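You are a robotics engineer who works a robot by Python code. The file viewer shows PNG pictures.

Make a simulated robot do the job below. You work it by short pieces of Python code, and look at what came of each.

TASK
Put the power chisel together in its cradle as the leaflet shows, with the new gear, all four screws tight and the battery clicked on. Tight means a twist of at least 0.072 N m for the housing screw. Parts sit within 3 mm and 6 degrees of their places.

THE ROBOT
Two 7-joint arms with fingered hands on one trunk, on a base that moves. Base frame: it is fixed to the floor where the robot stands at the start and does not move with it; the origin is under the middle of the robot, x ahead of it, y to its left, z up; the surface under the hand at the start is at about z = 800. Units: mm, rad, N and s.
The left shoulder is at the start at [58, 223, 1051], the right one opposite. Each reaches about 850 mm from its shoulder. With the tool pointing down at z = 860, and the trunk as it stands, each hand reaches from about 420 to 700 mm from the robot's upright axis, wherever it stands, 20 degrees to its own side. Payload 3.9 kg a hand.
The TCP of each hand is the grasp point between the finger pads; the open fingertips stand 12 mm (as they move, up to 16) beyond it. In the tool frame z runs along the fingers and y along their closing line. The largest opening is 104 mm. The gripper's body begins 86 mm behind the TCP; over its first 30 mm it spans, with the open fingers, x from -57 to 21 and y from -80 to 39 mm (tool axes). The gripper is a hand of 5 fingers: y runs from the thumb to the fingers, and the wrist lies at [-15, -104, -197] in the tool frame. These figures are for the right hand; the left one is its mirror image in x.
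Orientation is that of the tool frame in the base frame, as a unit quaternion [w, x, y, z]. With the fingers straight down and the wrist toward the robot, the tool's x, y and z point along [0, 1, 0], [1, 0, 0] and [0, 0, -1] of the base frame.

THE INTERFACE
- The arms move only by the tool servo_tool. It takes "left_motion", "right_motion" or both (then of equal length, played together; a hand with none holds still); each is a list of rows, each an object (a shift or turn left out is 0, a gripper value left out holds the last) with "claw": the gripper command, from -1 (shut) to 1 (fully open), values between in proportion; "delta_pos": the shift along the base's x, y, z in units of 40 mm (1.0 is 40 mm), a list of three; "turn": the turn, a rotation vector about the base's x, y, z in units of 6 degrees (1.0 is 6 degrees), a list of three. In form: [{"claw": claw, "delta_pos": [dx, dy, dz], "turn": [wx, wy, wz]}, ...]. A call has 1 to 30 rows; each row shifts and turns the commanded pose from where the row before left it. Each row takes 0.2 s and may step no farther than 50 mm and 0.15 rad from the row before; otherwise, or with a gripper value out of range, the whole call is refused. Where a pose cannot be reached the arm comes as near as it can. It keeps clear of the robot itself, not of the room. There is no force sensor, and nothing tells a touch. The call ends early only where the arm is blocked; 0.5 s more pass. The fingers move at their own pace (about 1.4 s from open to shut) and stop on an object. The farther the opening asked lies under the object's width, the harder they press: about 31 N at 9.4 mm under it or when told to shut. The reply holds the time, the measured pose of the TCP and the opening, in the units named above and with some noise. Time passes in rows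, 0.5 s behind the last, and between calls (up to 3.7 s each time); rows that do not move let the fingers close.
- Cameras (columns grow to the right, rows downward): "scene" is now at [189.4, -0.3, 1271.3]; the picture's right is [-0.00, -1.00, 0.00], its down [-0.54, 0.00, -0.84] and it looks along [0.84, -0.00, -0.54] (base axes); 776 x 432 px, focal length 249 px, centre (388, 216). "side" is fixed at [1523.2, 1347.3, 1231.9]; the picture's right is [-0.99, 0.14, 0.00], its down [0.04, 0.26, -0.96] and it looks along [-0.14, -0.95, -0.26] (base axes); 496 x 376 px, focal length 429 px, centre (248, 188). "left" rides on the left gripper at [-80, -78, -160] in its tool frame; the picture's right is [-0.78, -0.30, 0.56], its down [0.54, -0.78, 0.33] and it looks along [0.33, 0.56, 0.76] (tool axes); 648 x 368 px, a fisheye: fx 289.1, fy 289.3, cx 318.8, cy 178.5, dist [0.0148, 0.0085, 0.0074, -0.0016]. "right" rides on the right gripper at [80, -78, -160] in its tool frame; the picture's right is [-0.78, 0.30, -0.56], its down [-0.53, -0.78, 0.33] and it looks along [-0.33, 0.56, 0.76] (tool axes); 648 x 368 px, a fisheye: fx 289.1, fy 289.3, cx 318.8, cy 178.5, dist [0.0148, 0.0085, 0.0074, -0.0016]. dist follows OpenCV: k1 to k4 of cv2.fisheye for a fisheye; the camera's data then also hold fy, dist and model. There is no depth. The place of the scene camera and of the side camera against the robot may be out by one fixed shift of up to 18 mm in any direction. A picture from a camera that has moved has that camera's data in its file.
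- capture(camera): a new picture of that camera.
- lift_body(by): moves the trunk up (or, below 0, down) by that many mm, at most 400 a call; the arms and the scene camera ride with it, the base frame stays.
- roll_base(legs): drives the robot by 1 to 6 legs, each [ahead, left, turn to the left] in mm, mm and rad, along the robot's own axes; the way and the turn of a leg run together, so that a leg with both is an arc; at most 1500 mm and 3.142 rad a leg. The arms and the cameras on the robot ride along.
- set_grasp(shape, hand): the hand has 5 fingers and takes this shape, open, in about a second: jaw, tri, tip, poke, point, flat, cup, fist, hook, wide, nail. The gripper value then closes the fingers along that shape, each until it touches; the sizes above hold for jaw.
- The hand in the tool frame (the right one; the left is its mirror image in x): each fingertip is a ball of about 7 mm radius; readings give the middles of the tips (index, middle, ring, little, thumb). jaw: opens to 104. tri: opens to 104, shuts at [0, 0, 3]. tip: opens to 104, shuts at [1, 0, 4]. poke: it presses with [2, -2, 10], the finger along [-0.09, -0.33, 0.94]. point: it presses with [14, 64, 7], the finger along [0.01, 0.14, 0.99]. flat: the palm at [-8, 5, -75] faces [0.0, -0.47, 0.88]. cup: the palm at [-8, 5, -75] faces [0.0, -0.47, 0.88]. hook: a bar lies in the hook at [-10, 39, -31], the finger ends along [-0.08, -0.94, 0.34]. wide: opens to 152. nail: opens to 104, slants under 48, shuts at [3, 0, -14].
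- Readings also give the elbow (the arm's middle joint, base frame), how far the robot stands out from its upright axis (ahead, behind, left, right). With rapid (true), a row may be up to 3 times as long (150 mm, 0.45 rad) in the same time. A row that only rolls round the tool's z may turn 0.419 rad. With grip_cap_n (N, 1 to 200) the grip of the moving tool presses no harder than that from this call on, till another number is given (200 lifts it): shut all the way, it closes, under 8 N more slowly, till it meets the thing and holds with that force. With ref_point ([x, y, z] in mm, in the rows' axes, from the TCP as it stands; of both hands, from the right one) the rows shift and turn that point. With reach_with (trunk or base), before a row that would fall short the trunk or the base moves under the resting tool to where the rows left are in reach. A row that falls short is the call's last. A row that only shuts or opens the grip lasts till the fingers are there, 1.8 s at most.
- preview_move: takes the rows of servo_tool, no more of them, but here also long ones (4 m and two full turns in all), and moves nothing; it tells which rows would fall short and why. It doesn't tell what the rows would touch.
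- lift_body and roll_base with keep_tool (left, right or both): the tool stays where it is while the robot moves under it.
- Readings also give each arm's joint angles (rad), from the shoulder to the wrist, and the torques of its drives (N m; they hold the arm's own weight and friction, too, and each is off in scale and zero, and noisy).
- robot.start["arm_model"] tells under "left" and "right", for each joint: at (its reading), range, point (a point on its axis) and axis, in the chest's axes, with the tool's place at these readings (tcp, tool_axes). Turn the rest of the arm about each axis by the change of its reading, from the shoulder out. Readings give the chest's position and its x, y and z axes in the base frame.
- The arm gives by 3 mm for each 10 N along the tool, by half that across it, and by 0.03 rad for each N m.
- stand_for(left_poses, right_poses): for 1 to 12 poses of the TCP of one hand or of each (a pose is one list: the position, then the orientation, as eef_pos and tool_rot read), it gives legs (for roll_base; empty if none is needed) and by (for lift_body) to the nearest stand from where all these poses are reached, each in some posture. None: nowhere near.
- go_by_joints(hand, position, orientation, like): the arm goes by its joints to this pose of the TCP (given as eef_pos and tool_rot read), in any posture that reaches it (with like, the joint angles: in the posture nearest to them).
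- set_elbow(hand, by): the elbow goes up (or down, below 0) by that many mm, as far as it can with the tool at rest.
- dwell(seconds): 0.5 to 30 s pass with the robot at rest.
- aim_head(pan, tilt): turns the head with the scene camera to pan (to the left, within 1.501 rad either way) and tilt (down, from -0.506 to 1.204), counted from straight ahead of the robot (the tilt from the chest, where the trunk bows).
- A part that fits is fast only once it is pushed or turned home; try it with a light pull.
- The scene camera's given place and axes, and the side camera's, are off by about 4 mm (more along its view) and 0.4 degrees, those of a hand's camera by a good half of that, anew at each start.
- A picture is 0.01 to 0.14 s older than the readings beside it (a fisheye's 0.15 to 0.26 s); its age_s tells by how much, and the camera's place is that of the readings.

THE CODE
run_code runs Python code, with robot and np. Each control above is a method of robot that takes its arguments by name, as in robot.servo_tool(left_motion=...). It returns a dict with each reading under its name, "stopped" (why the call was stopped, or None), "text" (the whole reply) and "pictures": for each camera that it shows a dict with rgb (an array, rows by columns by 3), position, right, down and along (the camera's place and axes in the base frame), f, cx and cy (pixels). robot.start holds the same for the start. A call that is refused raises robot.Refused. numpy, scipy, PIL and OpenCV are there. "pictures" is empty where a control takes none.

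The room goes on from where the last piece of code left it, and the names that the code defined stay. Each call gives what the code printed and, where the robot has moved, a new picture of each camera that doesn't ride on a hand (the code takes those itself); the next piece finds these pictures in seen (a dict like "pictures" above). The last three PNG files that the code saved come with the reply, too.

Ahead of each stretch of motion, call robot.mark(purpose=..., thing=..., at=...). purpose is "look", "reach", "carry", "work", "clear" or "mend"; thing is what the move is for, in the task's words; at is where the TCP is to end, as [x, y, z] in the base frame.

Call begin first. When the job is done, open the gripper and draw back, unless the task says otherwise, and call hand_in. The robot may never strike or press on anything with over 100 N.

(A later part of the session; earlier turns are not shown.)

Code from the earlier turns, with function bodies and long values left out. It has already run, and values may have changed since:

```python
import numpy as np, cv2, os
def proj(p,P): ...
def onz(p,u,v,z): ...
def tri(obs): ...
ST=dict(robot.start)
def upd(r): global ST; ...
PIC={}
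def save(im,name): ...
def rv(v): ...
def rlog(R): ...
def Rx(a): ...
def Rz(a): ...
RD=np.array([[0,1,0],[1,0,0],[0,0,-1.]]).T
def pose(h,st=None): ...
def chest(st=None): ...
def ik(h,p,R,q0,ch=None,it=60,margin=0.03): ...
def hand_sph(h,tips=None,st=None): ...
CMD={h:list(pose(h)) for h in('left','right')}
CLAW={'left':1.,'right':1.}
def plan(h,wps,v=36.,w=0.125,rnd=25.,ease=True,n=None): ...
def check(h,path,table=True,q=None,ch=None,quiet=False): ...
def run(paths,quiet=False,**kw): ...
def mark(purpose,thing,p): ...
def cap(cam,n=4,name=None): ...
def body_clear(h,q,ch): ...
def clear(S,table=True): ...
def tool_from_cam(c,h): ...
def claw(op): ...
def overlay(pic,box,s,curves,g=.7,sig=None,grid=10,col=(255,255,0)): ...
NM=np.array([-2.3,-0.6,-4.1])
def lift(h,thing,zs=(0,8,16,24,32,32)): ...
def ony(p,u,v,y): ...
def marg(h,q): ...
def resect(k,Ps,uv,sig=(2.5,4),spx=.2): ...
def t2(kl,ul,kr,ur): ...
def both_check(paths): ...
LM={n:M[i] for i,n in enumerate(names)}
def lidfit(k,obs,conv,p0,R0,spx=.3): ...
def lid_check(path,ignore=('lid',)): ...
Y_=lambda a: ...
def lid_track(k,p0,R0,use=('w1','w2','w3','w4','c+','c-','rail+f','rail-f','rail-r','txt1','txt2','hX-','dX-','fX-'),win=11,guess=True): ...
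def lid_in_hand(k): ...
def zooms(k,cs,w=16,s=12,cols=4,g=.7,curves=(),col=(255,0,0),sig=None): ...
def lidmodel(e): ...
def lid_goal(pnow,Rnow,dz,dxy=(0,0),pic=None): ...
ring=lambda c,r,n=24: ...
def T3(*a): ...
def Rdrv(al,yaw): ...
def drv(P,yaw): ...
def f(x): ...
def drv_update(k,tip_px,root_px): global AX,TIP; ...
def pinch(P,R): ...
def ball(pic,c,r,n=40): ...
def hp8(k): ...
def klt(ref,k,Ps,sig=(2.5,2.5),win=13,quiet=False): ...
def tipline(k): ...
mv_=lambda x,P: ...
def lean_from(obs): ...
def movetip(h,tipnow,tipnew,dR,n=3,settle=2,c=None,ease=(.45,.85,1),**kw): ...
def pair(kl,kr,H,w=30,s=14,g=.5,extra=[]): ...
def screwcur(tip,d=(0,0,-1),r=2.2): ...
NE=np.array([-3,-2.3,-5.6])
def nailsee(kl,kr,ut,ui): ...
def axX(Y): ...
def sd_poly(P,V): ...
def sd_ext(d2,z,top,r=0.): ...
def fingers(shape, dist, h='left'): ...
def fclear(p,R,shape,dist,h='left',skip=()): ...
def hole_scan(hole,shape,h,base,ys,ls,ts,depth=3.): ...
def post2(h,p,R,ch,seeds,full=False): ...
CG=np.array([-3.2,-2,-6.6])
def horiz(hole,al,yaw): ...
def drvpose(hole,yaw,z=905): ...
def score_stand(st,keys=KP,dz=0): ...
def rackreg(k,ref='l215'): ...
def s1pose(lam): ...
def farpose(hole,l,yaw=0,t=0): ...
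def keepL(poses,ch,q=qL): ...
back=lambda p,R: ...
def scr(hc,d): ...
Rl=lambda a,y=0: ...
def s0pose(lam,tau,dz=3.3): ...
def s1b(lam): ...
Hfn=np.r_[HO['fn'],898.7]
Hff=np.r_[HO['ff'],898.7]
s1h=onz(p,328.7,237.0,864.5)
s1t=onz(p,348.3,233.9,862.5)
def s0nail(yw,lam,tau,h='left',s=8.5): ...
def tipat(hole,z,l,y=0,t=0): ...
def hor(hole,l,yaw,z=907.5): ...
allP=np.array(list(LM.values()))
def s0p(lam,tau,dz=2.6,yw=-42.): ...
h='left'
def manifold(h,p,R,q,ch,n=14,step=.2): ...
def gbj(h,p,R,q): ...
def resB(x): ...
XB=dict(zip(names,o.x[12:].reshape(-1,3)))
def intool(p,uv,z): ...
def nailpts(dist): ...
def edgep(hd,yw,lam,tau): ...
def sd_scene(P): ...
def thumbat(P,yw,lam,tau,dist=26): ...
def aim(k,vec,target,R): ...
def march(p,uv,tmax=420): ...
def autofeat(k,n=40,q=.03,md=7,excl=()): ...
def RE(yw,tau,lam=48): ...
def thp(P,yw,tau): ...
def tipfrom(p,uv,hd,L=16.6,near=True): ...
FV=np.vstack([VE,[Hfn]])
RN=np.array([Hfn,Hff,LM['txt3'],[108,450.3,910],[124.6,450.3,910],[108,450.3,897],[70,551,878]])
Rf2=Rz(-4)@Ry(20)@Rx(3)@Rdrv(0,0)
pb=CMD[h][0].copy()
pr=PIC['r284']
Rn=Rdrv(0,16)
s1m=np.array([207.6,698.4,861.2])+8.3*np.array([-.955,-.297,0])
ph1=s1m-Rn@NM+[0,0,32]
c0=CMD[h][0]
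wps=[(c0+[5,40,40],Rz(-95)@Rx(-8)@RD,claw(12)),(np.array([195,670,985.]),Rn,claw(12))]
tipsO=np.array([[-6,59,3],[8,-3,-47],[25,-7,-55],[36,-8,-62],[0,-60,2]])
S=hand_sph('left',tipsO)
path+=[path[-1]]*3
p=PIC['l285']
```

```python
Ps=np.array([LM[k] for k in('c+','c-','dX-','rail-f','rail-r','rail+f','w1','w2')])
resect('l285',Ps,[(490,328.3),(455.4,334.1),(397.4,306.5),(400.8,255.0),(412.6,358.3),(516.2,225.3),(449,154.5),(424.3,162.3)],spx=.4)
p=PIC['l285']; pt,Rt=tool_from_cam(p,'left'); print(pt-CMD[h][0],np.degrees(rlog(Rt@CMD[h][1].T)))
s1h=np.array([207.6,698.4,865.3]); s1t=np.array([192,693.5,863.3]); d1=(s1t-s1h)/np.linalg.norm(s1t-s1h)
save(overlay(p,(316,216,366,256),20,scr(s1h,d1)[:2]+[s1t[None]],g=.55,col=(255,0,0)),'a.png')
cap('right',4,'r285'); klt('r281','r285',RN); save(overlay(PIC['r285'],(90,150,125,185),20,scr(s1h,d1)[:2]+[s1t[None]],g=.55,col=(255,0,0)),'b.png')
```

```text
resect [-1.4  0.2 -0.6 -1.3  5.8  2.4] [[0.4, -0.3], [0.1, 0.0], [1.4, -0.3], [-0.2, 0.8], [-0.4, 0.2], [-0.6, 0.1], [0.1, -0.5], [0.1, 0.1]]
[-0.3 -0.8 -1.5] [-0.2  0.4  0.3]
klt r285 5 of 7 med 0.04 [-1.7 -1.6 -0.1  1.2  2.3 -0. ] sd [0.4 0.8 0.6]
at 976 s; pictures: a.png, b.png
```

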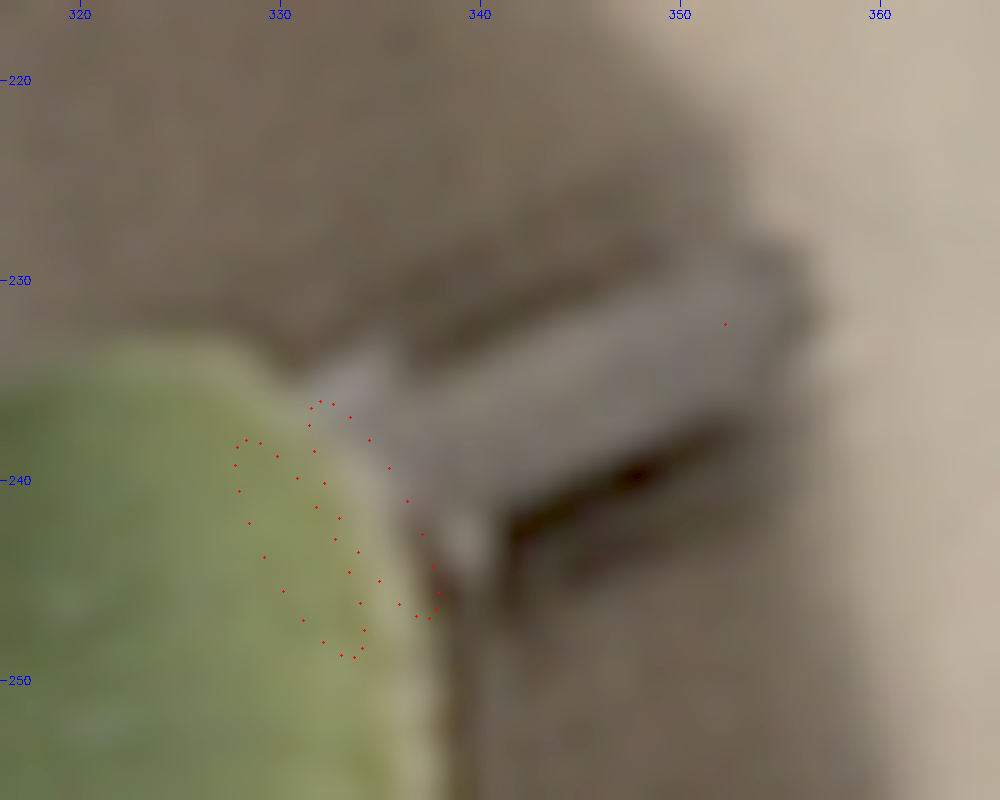

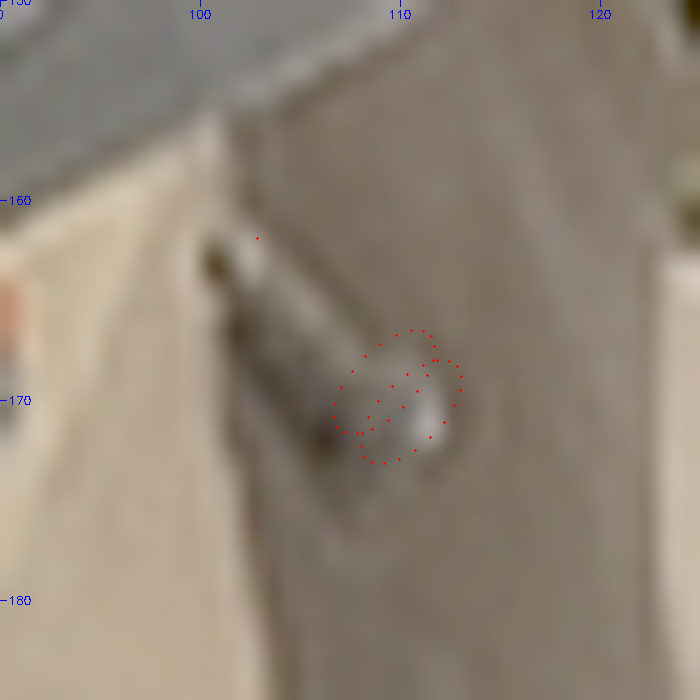

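```python
u_=onz(p,338,239.3,865.1); t_=onz(p,355.3,231.2,863.3); d1=(t_-u_)/np.linalg.norm(t_-u_); print(u_,t_,np.linalg.norm(t_-u_),np.degrees(np.arctan2(-d1[1],-d1[0])))
d1h=d1*[1,1,0]/np.linalg.norm(d1[:2])
tgt=np.r_[(u_+5.2*d1h)[:2],861.2]
los=(pt+Rt@NM-p['position']); los/=np.linalg.norm(los)
tg=aim('l285',NM,tgt-los*10/(-los[2]),Rn)
path=plan(h,[(tg,Rn,None,7)]); path+=[path[-1]]*3
run({h:path})
cap('left',4,'l286'); klt('l285','l286',Ps)
p=PIC['l286']; pt,Rt=tool_from_cam(p,'left'); print(pt-CMD[h][0],pt+Rt@NM,ST['left_fingertips'])
save(overlay(p,(296,200,366,256),16,scr(u_-1.6*d1,d1)[:2]+[t_[None],(pt+Rt@NM)[None],tgt[None]],g=.55,col=(255,0,0)),'a.png')
```

```text
[203.2 696.8 865.1] [189.5 693.3 863.3] 14.255874028233825 14.53221992107388
left at [195.7 700.9 868.7] rot [ -0.2  -0.1 -73.8] err [1.  1.1 0.2] [-0.16, 0.04, 0.22] open 15.2 q [ 47.  32. -32.  69.  74. -77. -53.] elbow [-104.  903. 1026.] t 979.7
klt l286 6 of 8 med 0.06 [-1.5 -0.4  0.3  1.9  0.   0. ] sd [0.3 0.3 0.1]
[ 0.  -0.8 -0.6] [192.3 698.9 872.1] [[-3.0, 15.4, -14.2], [9.1, -3.1, -47.1], [24.8, -7.2, -54.9], [35.6, -8.2, -62.4], [-1.4, -15.8, -14.5]]
at 982 s; pictures: scene, side, a.png
```

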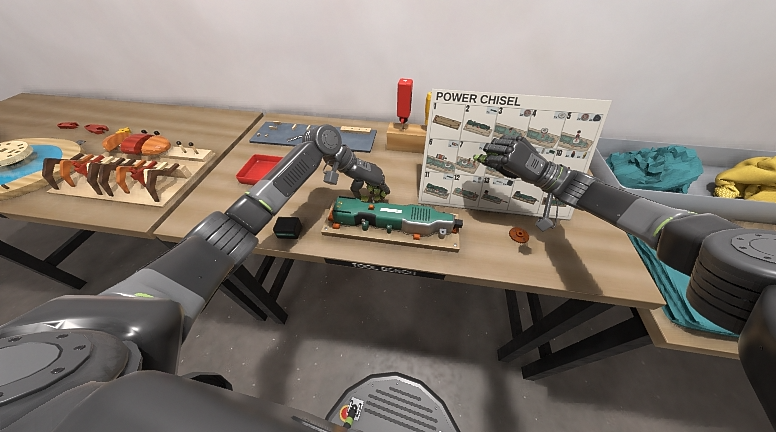

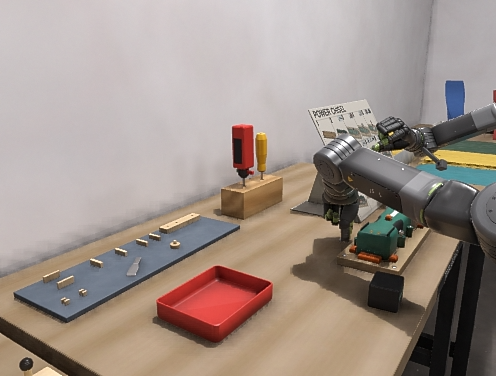

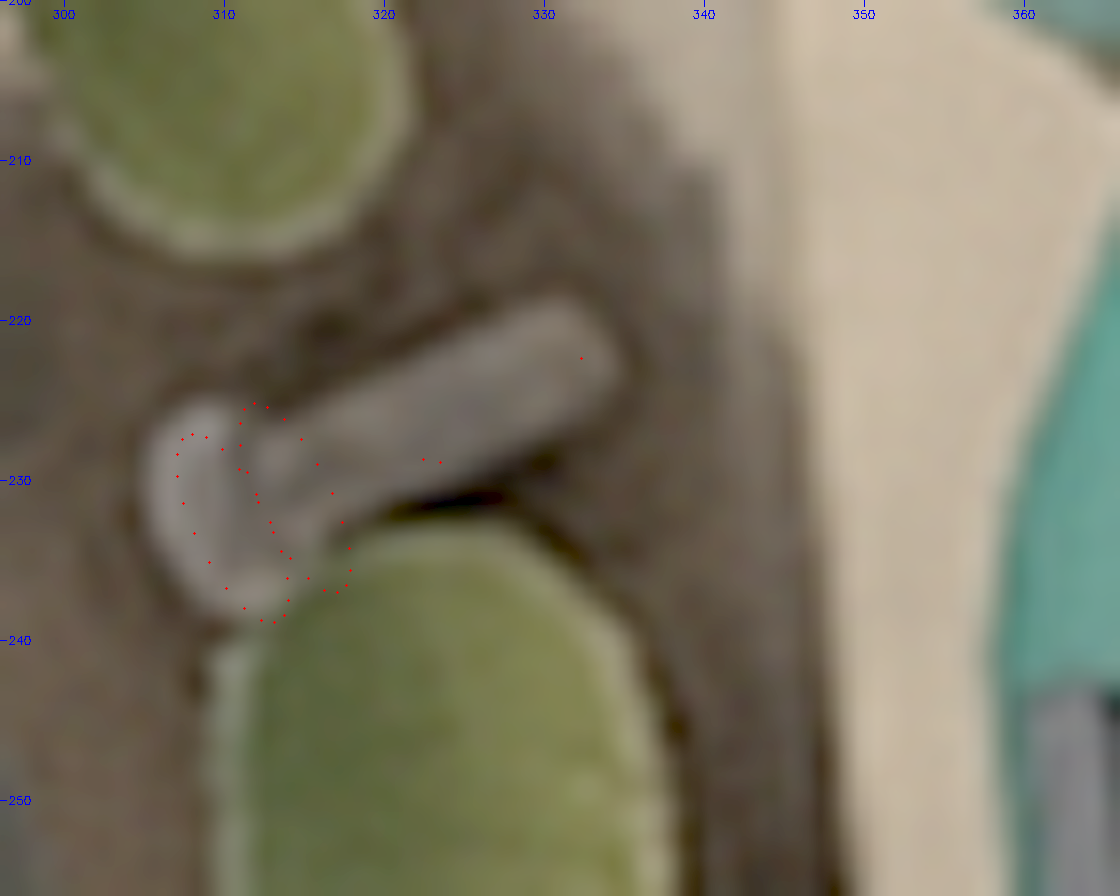

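```python
u_=onz(p,313.4,230.7,865.1); t_=onz(p,332.8,221.8,863.3); d1=(t_-u_)/np.linalg.norm(t_-u_); print(u_,t_,np.linalg.norm(t_-u_),np.degrees(np.arctan2(-d1[1],-d1[0])))
d1h=d1*[1,1,0]/np.linalg.norm(d1[:2])
tgt=np.r_[(u_+5.6*d1h)[:2],861.0]
pt,Rt=tool_from_cam(p,'left'); nm=np.array([-3.0,-.6,-4.1])
pg_=CMD[h][0]+(tgt-(pt+Rt@nm))-[0,0,1.2]+.5*np.array([.955,.297,0]); p0=CMD[h][0].copy()
mark('reach','screw',pg_)
run({h:[(p0+(pg_-p0)*[a,a,b],Rn,claw(15)) for a,b in((.7,.15),(1,.4),(1,.7),(1,.92),(1,1))]},grip_cap_n=5)
run({h:[(pg_,Rn,-1)]*6}); print(ST['left_fingertips'])
cap('left',1,'l287')
lift(h,'screw',(0,4,10,16,16))
cap('left',1,'l288'); cap('right',2,'r288')
save(np.hstack([overlay(PIC[k],(296,200,350,256),14,[],g=.55) for k in('l287','l288')]),'a.png')
save(overlay(PIC['r288'],(90,135,140,185),16,[],g=.55),'b.png')
```

```text
[204.1 696.3 865.1] [189.1 692.9 863.3] 15.482258769299566 12.804102244092027
left at [201.4 696.8 855.2] rot [ -0.2  -0.1 -73.8] err [-0.8  0.5 -1.1] [-0.16, 0.04, 0.22] open 15.2 q [ 47.  30. -33.  65.  74. -76. -55.] elbow [-103.  895. 1029.] t 984.3
left at [201.  697.9 856.8] rot [ -0.2  -0.1 -73.8] err [-1.2  1.6  0.5] [-0.16, 0.04, 0.22] open 0.0 q [ 47.  30. -33.  65.  74. -76. -55.] elbow [-105.  896. 1027.] t 986.6
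[[-4.0, 4.9, -13.7], [8.9, -2.7, -56.1], [25.1, -7.2, -63.4], [36.0, -6.9, -68.0], [-2.3, -10.8, -15.2]]
left at [201.  697.4 871.7] rot [ -0.2  -0.1 -73.8] err [-1.1  1.1 -0.6] [-0.16, 0.04, 0.22] open 0.0 q [ 48.  31. -32.  67.  74. -77. -54.] elbow [ -97.  898. 1034.] t 988.6
[[-4.0, 4.9, -13.7], [9.0, -1.4, -57.1], [25.7, -6.7, -63.1], [36.0, -5.8, -69.5], [-2.3, -10.8, -15.2]]
at 991 s; pictures: scene, side, a.png, b.png
```

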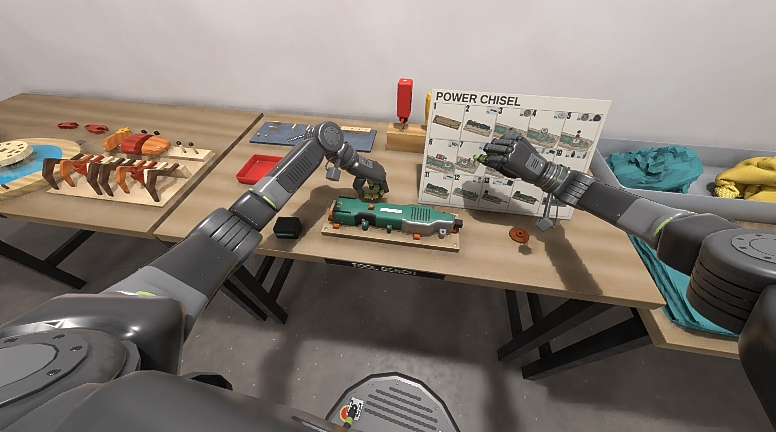

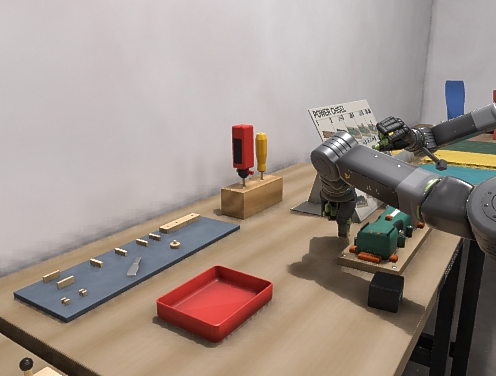

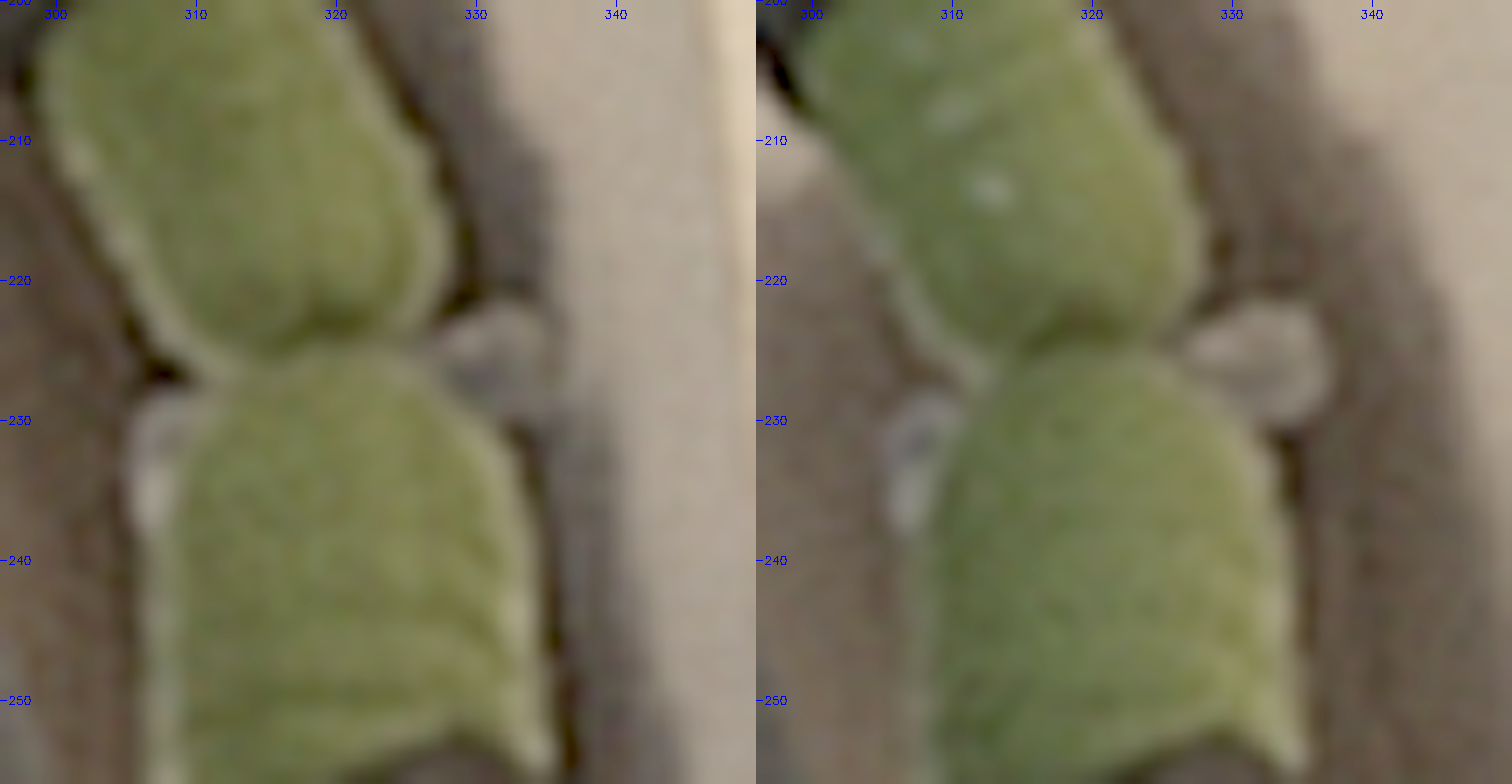

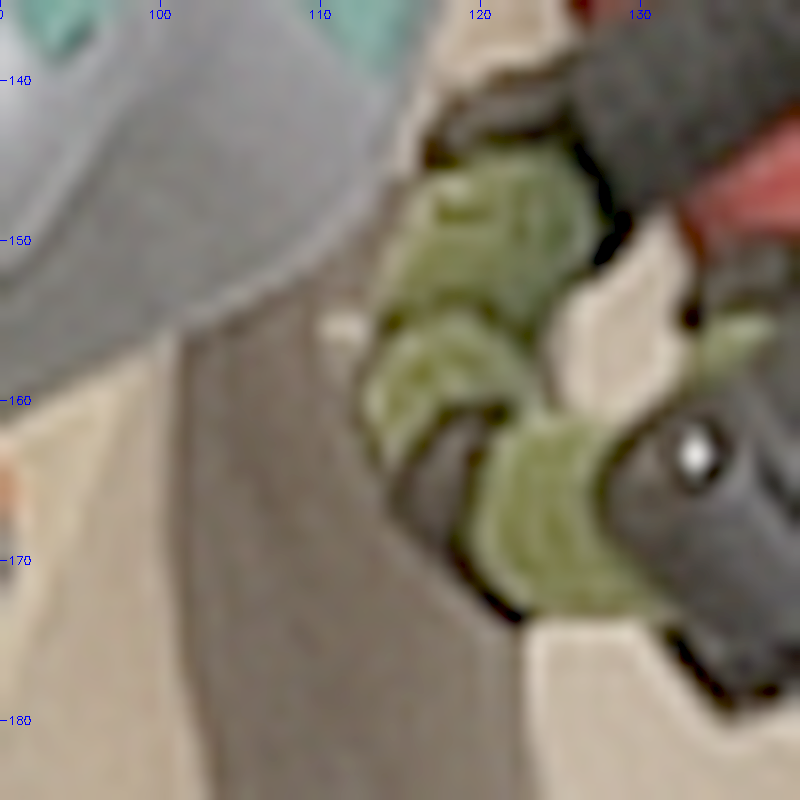

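```python
klt('l286','l288',Ps); klt('r281','r288',RN)
p=PIC['l288']; pt,Rt=tool_from_cam(p,'left')
X,res_=t2('l288',(333.8,226.0),'r288',(111.3,155.7)); print(X,res_,Rt.T@(X-pt))
for z in(-7.5,-6.5,-5.5): print(intool(p,(333.8,226.0),z),intool(p,(307.6,234.5),z))
TPT=intool(p,(333.8,226.0),-6.3)
def horp(al,yaw,tipP): R=Rdrv(al,yaw); return np.array(tipP)-R@TPT,R
for al in(80,85,90):
    p_,R2=horp(al,10,Hfn-[0,0,2]); print(al,fclear(p_,R2,'nail',15))
pf,Rh=horp(85,10,Hfn+[0,0,8])
c0=CMD[h][0]
wps=[(c0+[2,0,50],Rn,-1,22),(np.array([170,640,975.]),Rdrv(15,14),None,30),(np.array([85,540,968.]),Rdrv(70,10),None,28),(pf+[-14,2,24],Rh,None,20),(pf,Rh,None,10)]
pL=plan(h,wps,v=30,w=.12); pL+=[pL[-1]]*4
P=both_check({'left':pL}); print(len(pL))
q=np.array(ST['left_joint angles'])
for p_,R2,c_ in pL[::2]:
    q,e1,e2=ik('left',p_,R2,q); print(p_.round(),np.degrees(q).round(),round(marg('left',q)),round(body_clear('left',q,chest())),fclear(p_,R2,'nail',15))
```

```text
klt l288 5 of 8 med 0.08 [-0.5 -0.9  0.2  0.   0.5  0.6] sd [0.3 0.3 0.2]
klt r288 5 of 7 med 0.05 [-1.7 -1.6 -0.1  1.2  2.3 -0. ] sd [0.4 0.9 0.6]
[190.4 696.1 877.2] [array([-0.3,  0. ]), array([-0.1, -0.1])] [-11.   -3.6  -5.4]
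[-12.1  -4.7  -7.5] [ 7.7 -0.4 -7.5]
[-11.6  -4.2  -6.5] [ 8.3  0.1 -6.5]
[-11.2  -3.8  -5.5] [ 8.9  0.7 -5.5]
80 {'lid': (4.9, 'thumb1.0'), 'lug': (0.7, 'thumb0.0')}
85 {'lid': (6.0, 'thumb1.0'), 'lug': (0.3, 'thumb0.0')}
90 {'lid': (7.0, 'thumb1.0'), 'lug': (-0.2, 'thumb0.0')}
gap [215, 210, 203, 187, 170, 156, 148, 142, 137, 136, 138, 143, 147, 152, 154, 148, 140, 138, 136, 136, 136, 136, 136, 136]
left 24 rows; ik err 0.0 q [ 20.  19. -60. 107. -49. -46. -14.] {'cradle': (12.0, 2, 19), 'works': (-8.0, 0, 19), 'btn': (56.0, 16, 4), 'table': (26.0, 0, 0)}
24
[202. 696. 880.] [ 49.  31. -33.  66.  74. -78. -53.] 37 215 {}
[201. 692. 921.] [ 52.  32. -32.  71.  74. -81. -49.] 34 223 {}
[180. 657. 959.] [ 50.  34. -34.  88.  67. -79. -40.] 36 224 {}
[158. 626. 974.] [ 47.  35. -37. 103.  56. -74. -33.] 41 222 {}
[137. 601. 972.] [ 41.  35. -42. 115.  38. -69. -28.] 29 205 {}
[115. 576. 971.] [ 36.  33. -47. 122.  17. -67. -25.] 22 163 {}
[ 94. 551. 969.] [ 30.  29. -54. 125.  -6. -63. -24.] 19 120 {}
[ 84. 521. 957.] [ 24.  24. -59. 120. -29. -56. -23.] 24 88 {}
[ 86. 496. 937.] [ 20.  20. -61. 111. -46. -49. -17.] 33 69 {}
[ 95. 494. 921.] [ 20.  19. -61. 107. -49. -46. -14.] 37 72 {'lid': (7.4, 'thumb1.0')}
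[ 97. 493. 918.] [ 20.  19. -60. 107. -49. -46. -14.] 37 72 {'lid': (6.0, 'thumb1.0'), 'lug': (10.1, 'index0.0')}
[ 97. 493. 918.] [ 20.  19. -60. 107. -49. -46. -14.] 37 72 {'lid': (6.0, 'thumb1.0'), 'lug': (10.1, 'index0.0')}
at 991 s; pictures: none, as the robot has not moved
```

```python
mark('carry','screw',pf)
run({'left':pL})
cap('left',2,'l289'); cap('right',2,'r289'); print(ST['left_fingertips'])
klt('r281','r289',RN)
save(overlay(PIC['l289'],(270,140,430,330),6,[allP,ring(Hfn,2.2,12)],g=.6,col=(255,0,0)),'a.png')
save(overlay(PIC['r289'],(20,60,90,125),14,[ring(Hfn,2.2,16),np.array([Hfn+[0,0,z] for z in range(0,26,2)])],g=.6,col=(255,0,0)),'b.png')
```

```text
left at [ 95.4 495.  918.5] rot [ 69.8 -58.4 -63.8] err [-1.7  1.5  0.9] [-0.02, 0.05, 0.13] open 0.0 q [ 19.  19. -60. 107. -49. -46. -14.] elbow [-223.  848.  920.] t 996.9
[[-4.2, 4.2, -14.7], [9.0, -1.4, -57.1], [25.7, -6.7, -63.1], [36.0, -5.8, -69.5], [-2.3, -10.8, -15.2]]
klt r289 4 of 7 med 0.03 [-1.2 -1.4 -0.5  0.9  0.6 -0.5] sd [0.3 0.8 0.6]
at 999 s; pictures: scene, side, a.png, b.png
```

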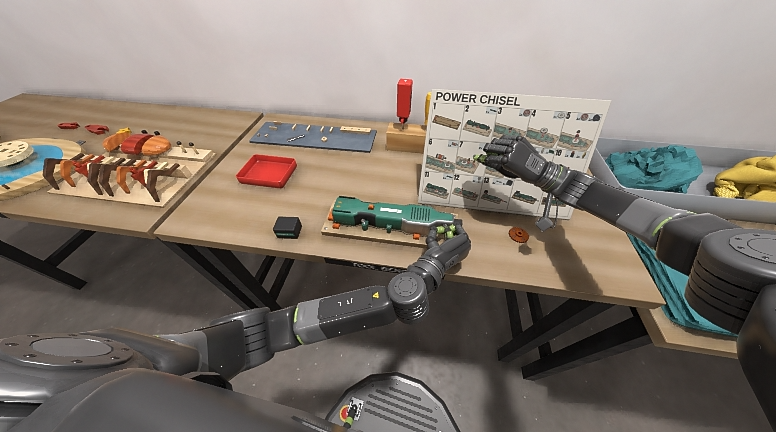

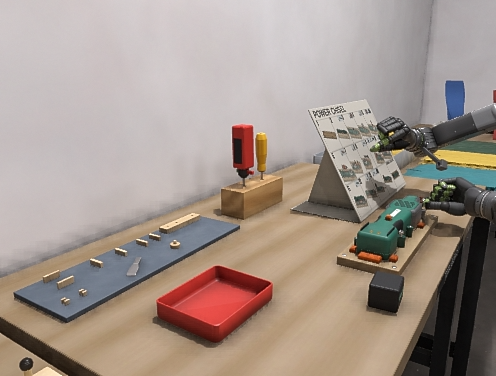

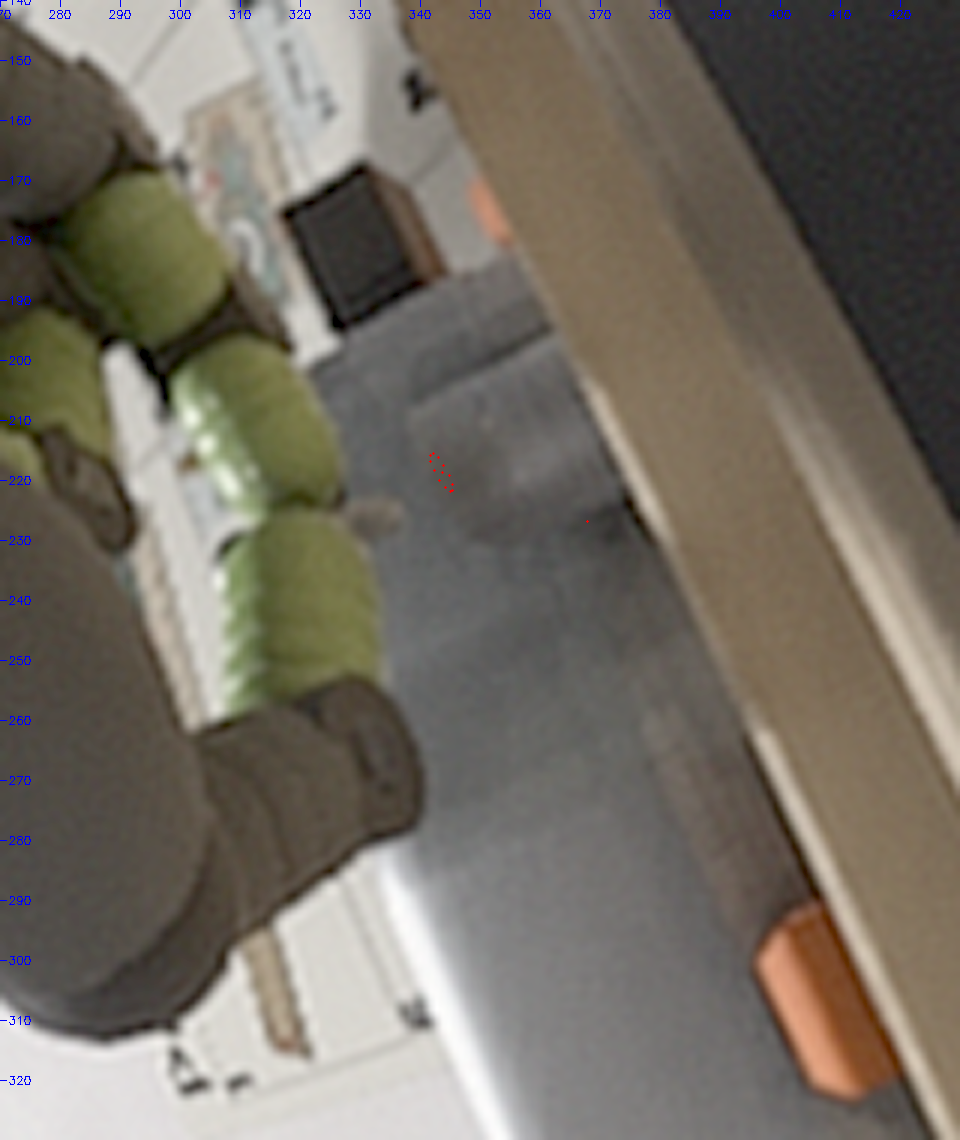

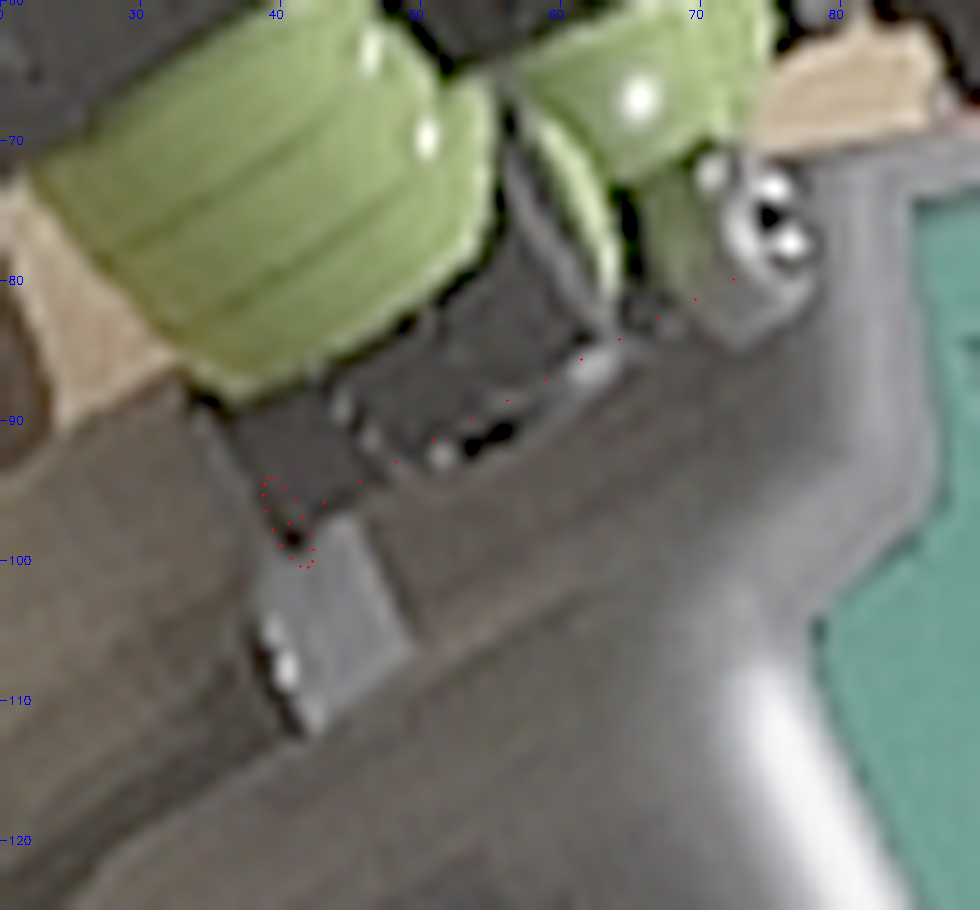

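```python
p=PIC['l289']
BK=[tri([(PIC['r247'],69,296.7),(PIC['r272'],45.5,133.5),(PIC['l272'],351,155),(PIC['l281'],346.6,163.3)]),tri([(PIC['r247'],52.3,315),(PIC['r272'],25.5,145.2)]),tri([(PIC['r247'],97,316.5),(PIC['r272'],60.8,162),(PIC['l272'],335.7,167.2),(PIC['l281'],329.7,174.5)])] if False else None
a=onz(PIC['l281'],346.6,163.3,910); b=onz(PIC['l281'],329.7,174.5,910); print(a,b, t2('l281',(346.6,163.3),'r273',(45.5,133.5)), t2('l281',(329.7,174.5),'r273',(60.8,162)))
Pq=np.array([[108.2,450.3,910],[108.2,450.3,897],XB['c3'],[70.4,566.4,883.6]])
print(proj(p,Pq))
lugc=[np.array([[89.2+7.6*np.cos(t),496.3+7.6*np.sin(t),z] for z in np.linspace(884,898.7,8)]) for t in(np.radians(65),np.radians(-115))]+[ring(Hfn,7.6,30)]
save(np.hstack([overlay(p,(305,155,385,245),10,[Pq]+lugc,g=.6,col=(255,0,0)),overlay(p,(385,270,445,360),10,[Pq],g=.6,col=(255,0,0))]),'a.png')
```

```text
[108.2 449.8 910. ] [124.1 449.9 910. ] (array([108.2, 449.8, 910. ]), [array([ 0., -0.]), array([0., 0.])]) (array([124.3, 449.8, 909.9]), [array([-0.2,  0.1]), array([-0.2, -0.3])])
[[314.5 174. ]
 [329.1 165.1]
 [399.1 294.9]
 [411.4 321.8]]
at 999 s; pictures: a.png
```

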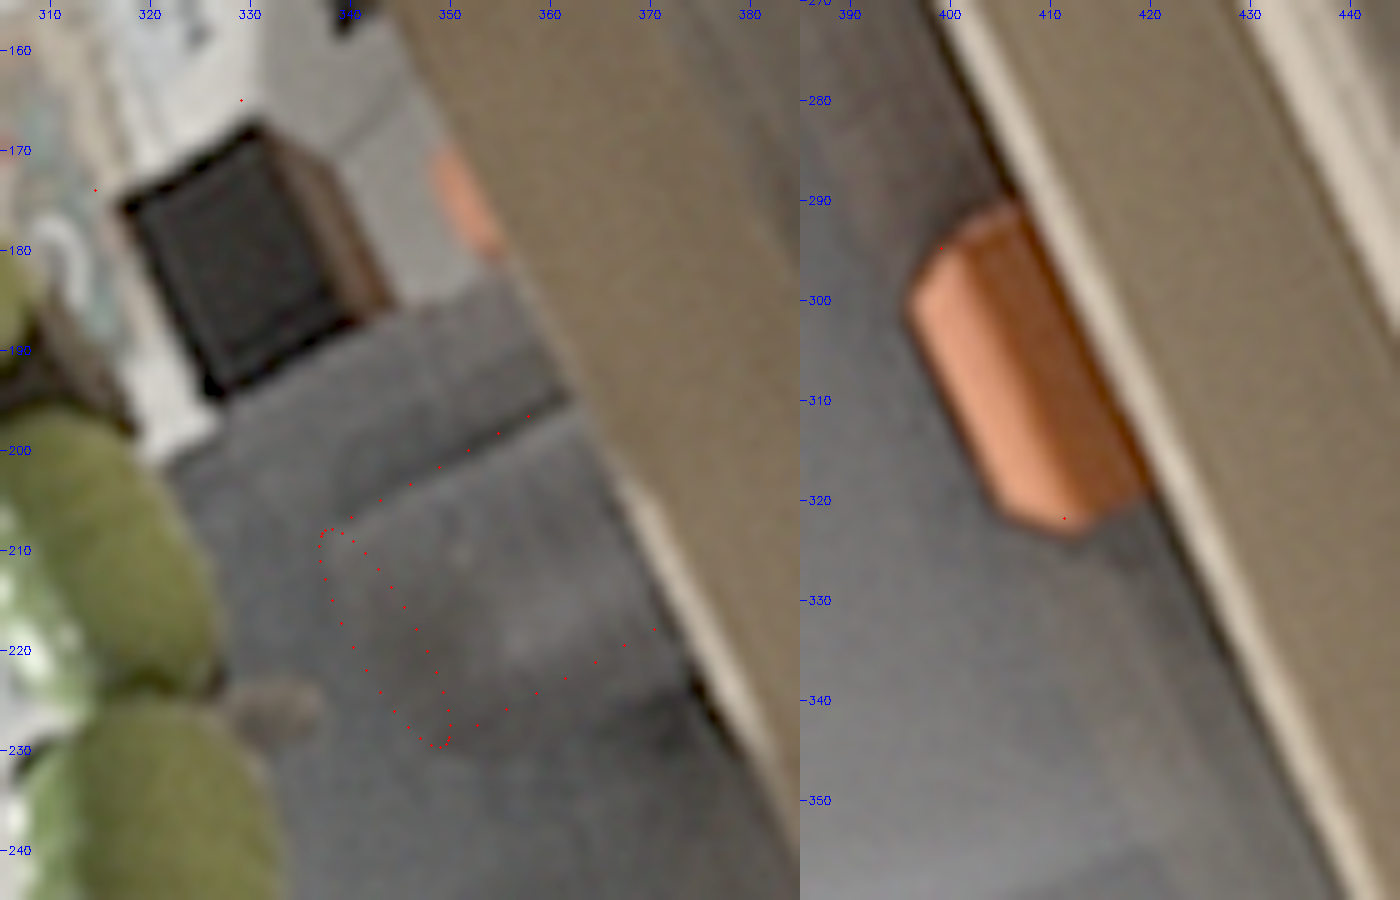

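```python
Pq=np.array([[108.2,449.8,910],[108.2,449.8,897],XB['c3'],[70.4,566.4,883.6]])
resect('l289',Pq,[(316.3,175.5),(331.0,166.6),(400.6,293.4),(413,321.3)],spx=.5)
p=PIC['l289']; pr=PIC['r289']; pt,Rt=tool_from_cam(p,'left'); print(pt-CMD[h][0],'tip by model',pt+Rt@TPT)
print('tip',t2('l289',(334.3,226.2),'r289',(52,90.6)))
hdR=ony(pr,73.3,77.6,496.3); print('head',hdR,proj(p,hdR))
lugc=[np.array([[89.2+7.6*np.cos(t),496.3+7.6*np.sin(t),z] for z in np.linspace(884,898.7,8)]) for t in(np.radians(65),np.radians(-115))]+[ring(Hfn,7.6,30),np.array([Hfn+[0,0,z] for z in range(0,26,2)])]
save(np.hstack([overlay(p,(295,190,375,250),12,lugc,g=.6,col=(255,0,0)),overlay(pr,(40,65,85,110),16,[],g=.55,sig=.6)]),'a.png')
```

```text
resect [-3.4 -0.1  0.1  2.1  0.3 -1.4] [[0.2, -0.2], [-0.1, -0.1], [0.1, 1.2], [-0.2, -0.3]]
[-2.2  0.2  0.1] tip by model [ 87.  496.5 906.8]
tip (array([ 89.1, 496.3, 907.4]), [array([-0.2,  0.2]), array([-0.2,  0.2])])
head [ 88.1 496.3 923.8] [312.3 237.7]
at 999 s; pictures: a.png
```

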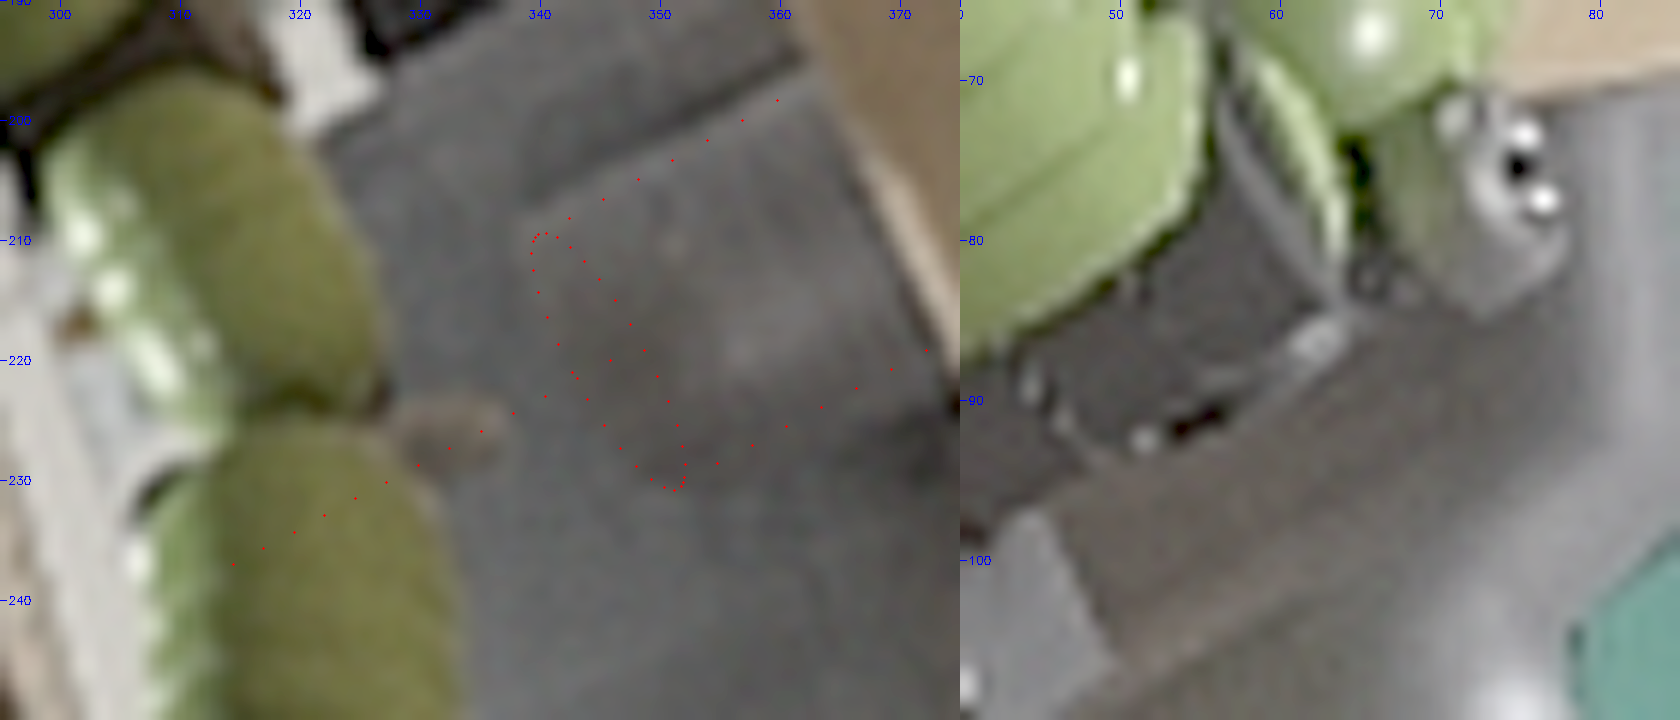

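```python
TPT=Rt.T@(np.array([89.1,496.3,907.4])-pt); print(TPT)
Rh2=Rx(-2)@Rdrv(87.5,10)
tg=aim('l289',TPT,[89.1,496.2,899.2],Rh2); p0=CMD[h][0].copy(); print(tg-p0)
run({h:[(p0+(tg-p0)*[a,a,b],rv(a*rlog(Rh2@Rh.T))@Rh,-1) for a,b in((.5,.2),(1,.5),(1,.8),(1,1),(1,1),(1,1))]})
cap('left',2,'l290'); cap('right',2,'r290'); print(ST['left_fingertips'])
klt('r289','r290',np.array([Hff,LM['txt3'],[108.2,449.8,910],[124.3,449.8,910],[108.2,449.8,897],[124.3,449.8,897],Hff+[0,0,8]])); 
LQ=np.vstack([Pq,[[108.2,464,910],[108.2,464,897],[70.4,551,888]]]); klt('l289','l290',LQ)
p=PIC['l290']; pr=PIC['r290']; pt,Rt=tool_from_cam(p,'left'); print(pt-CMD[h][0],'tip by model',pt+Rt@TPT)
save(np.hstack([overlay(p,(295,190,375,250),12,lugc,g=.6,col=(255,0,0)),overlay(pr,(30,70,75,115),16,[lugc[-1],ring(Hfn,2.2,12)],g=.55,sig=.6,col=(255,0,0))]),'a.png')
```

```text
[-10.8  -3.6  -4.3]
[-0.4  0.2 -7.9]
left at [ 96.7 494.7 909.6] rot [ 70.2 -61.3 -62. ] err [ 0.1  1.  -0.1] [0.16, -0.06, -0.4] open 0.0 q [ 17.  19. -59. 105. -57. -42.  -8.] elbow [-230.  847.  914.] t 1002.6
[[-4.2, 4.2, -14.7], [9.0, -1.4, -57.1], [25.7, -6.7, -63.1], [36.0, -5.8, -69.5], [-2.3, -10.8, -15.2]]
klt r290 7 of 7 med 0.02 [-1.3 -1.6 -0.3  0.5 -0.  -0.5] sd [0.3 0.5 0.4]
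klt l290 1 of 7 med 0.0 [-0.1  0.8  1.8 -0.1 -0.2  0.1] sd [2.3 1.1 0.9]
[ 0.5 -0.6  0.8] tip by model [ 91.9 495.5 899.9]
at 1005 s; pictures: scene, side, a.png
```

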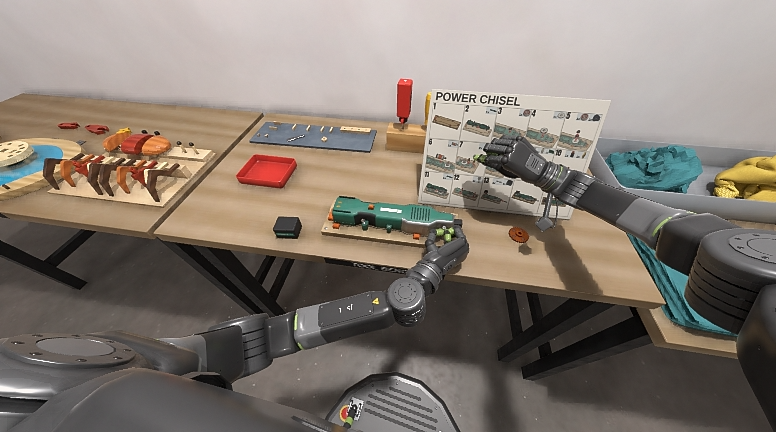

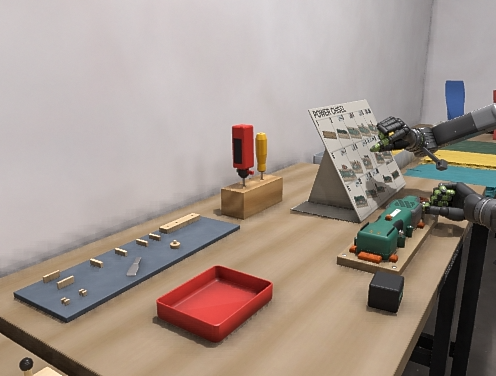

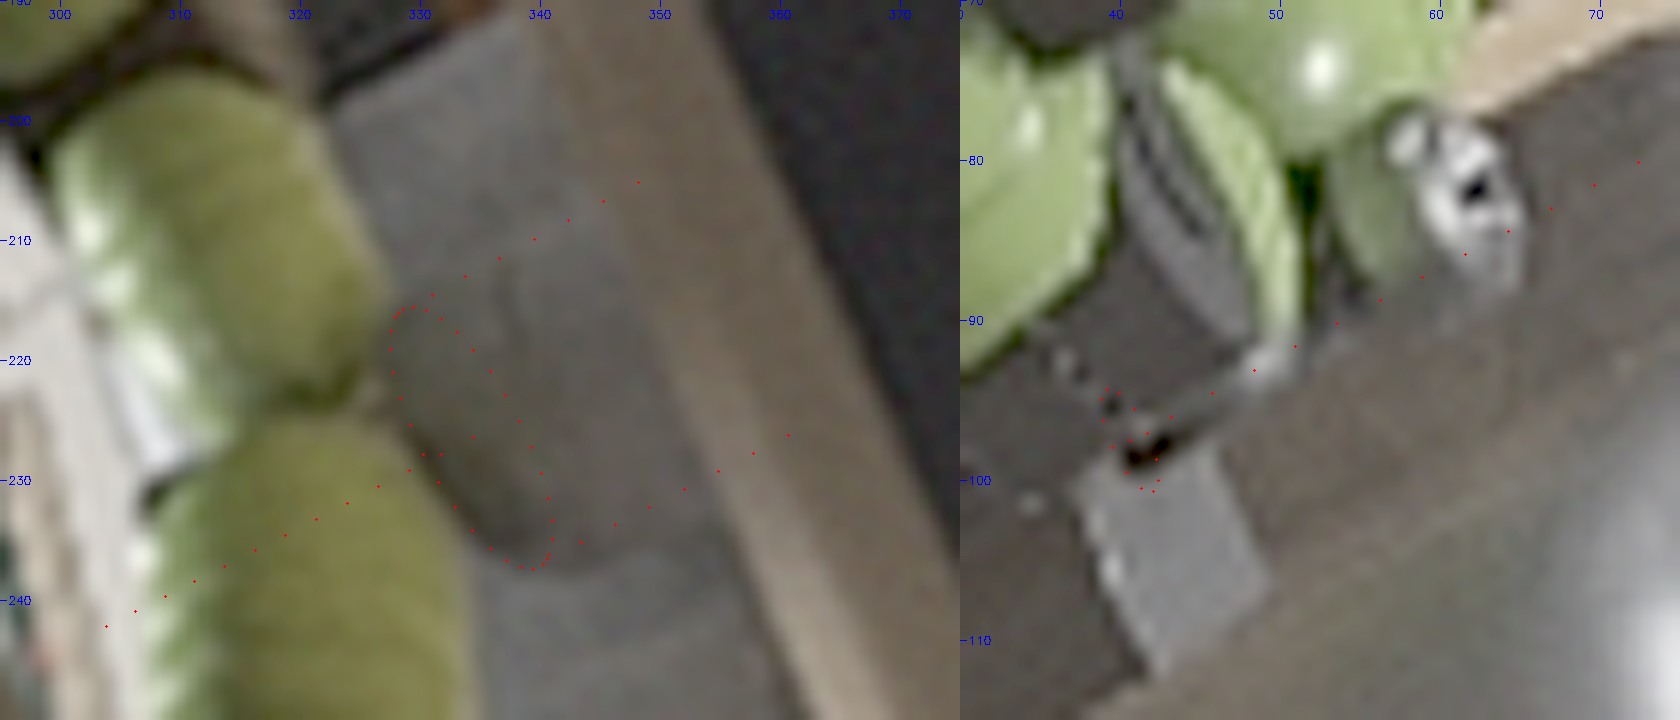

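```python
import inspect
print(CMD['left'], CLAW)
print(pose('left'))
print(sorted(PIC.keys())[-10:])
```

```text
[array([ 96.6, 493.7, 909.7]), array([[ 0. ,  0.2,  1. ],
       [ 0. , -1. ,  0.2],
       [ 1. ,  0. , -0. ]])] {'left': -1, 'right': -0.9615384615384616}
(array([ 96.7, 494.7, 909.6]), array([[ 0. ,  0.2,  1. ],
       [ 0. , -1. ,  0.2],
       [ 1. ,  0. , -0. ]]))
['s24', 's25', 's26', 's3', 's4', 's5', 's6', 's7', 's8', 's9']
at 1005 s; pictures: none, as the robot has not moved
```

```python
cap('left',3,'l291'); cap('right',3,'r291')
from PIL import Image
a=PIC['l291']['rgb']; b=PIC['r291']['rgb']
im=np.vstack([a,b]).astype(np.uint8)
Image.fromarray(im).resize((1296,1472),Image.LANCZOS).save('a.png')
print(PIC['l291'].keys())
```

```text
dict_keys(['position', 'right', 'down', 'along', 'f', 'cx', 'cy', 'fy', 'dist', 'model', 'age_s', 'rgb', 'st', 'cam', 'raw'])
at 1010 s; pictures: a.png
```

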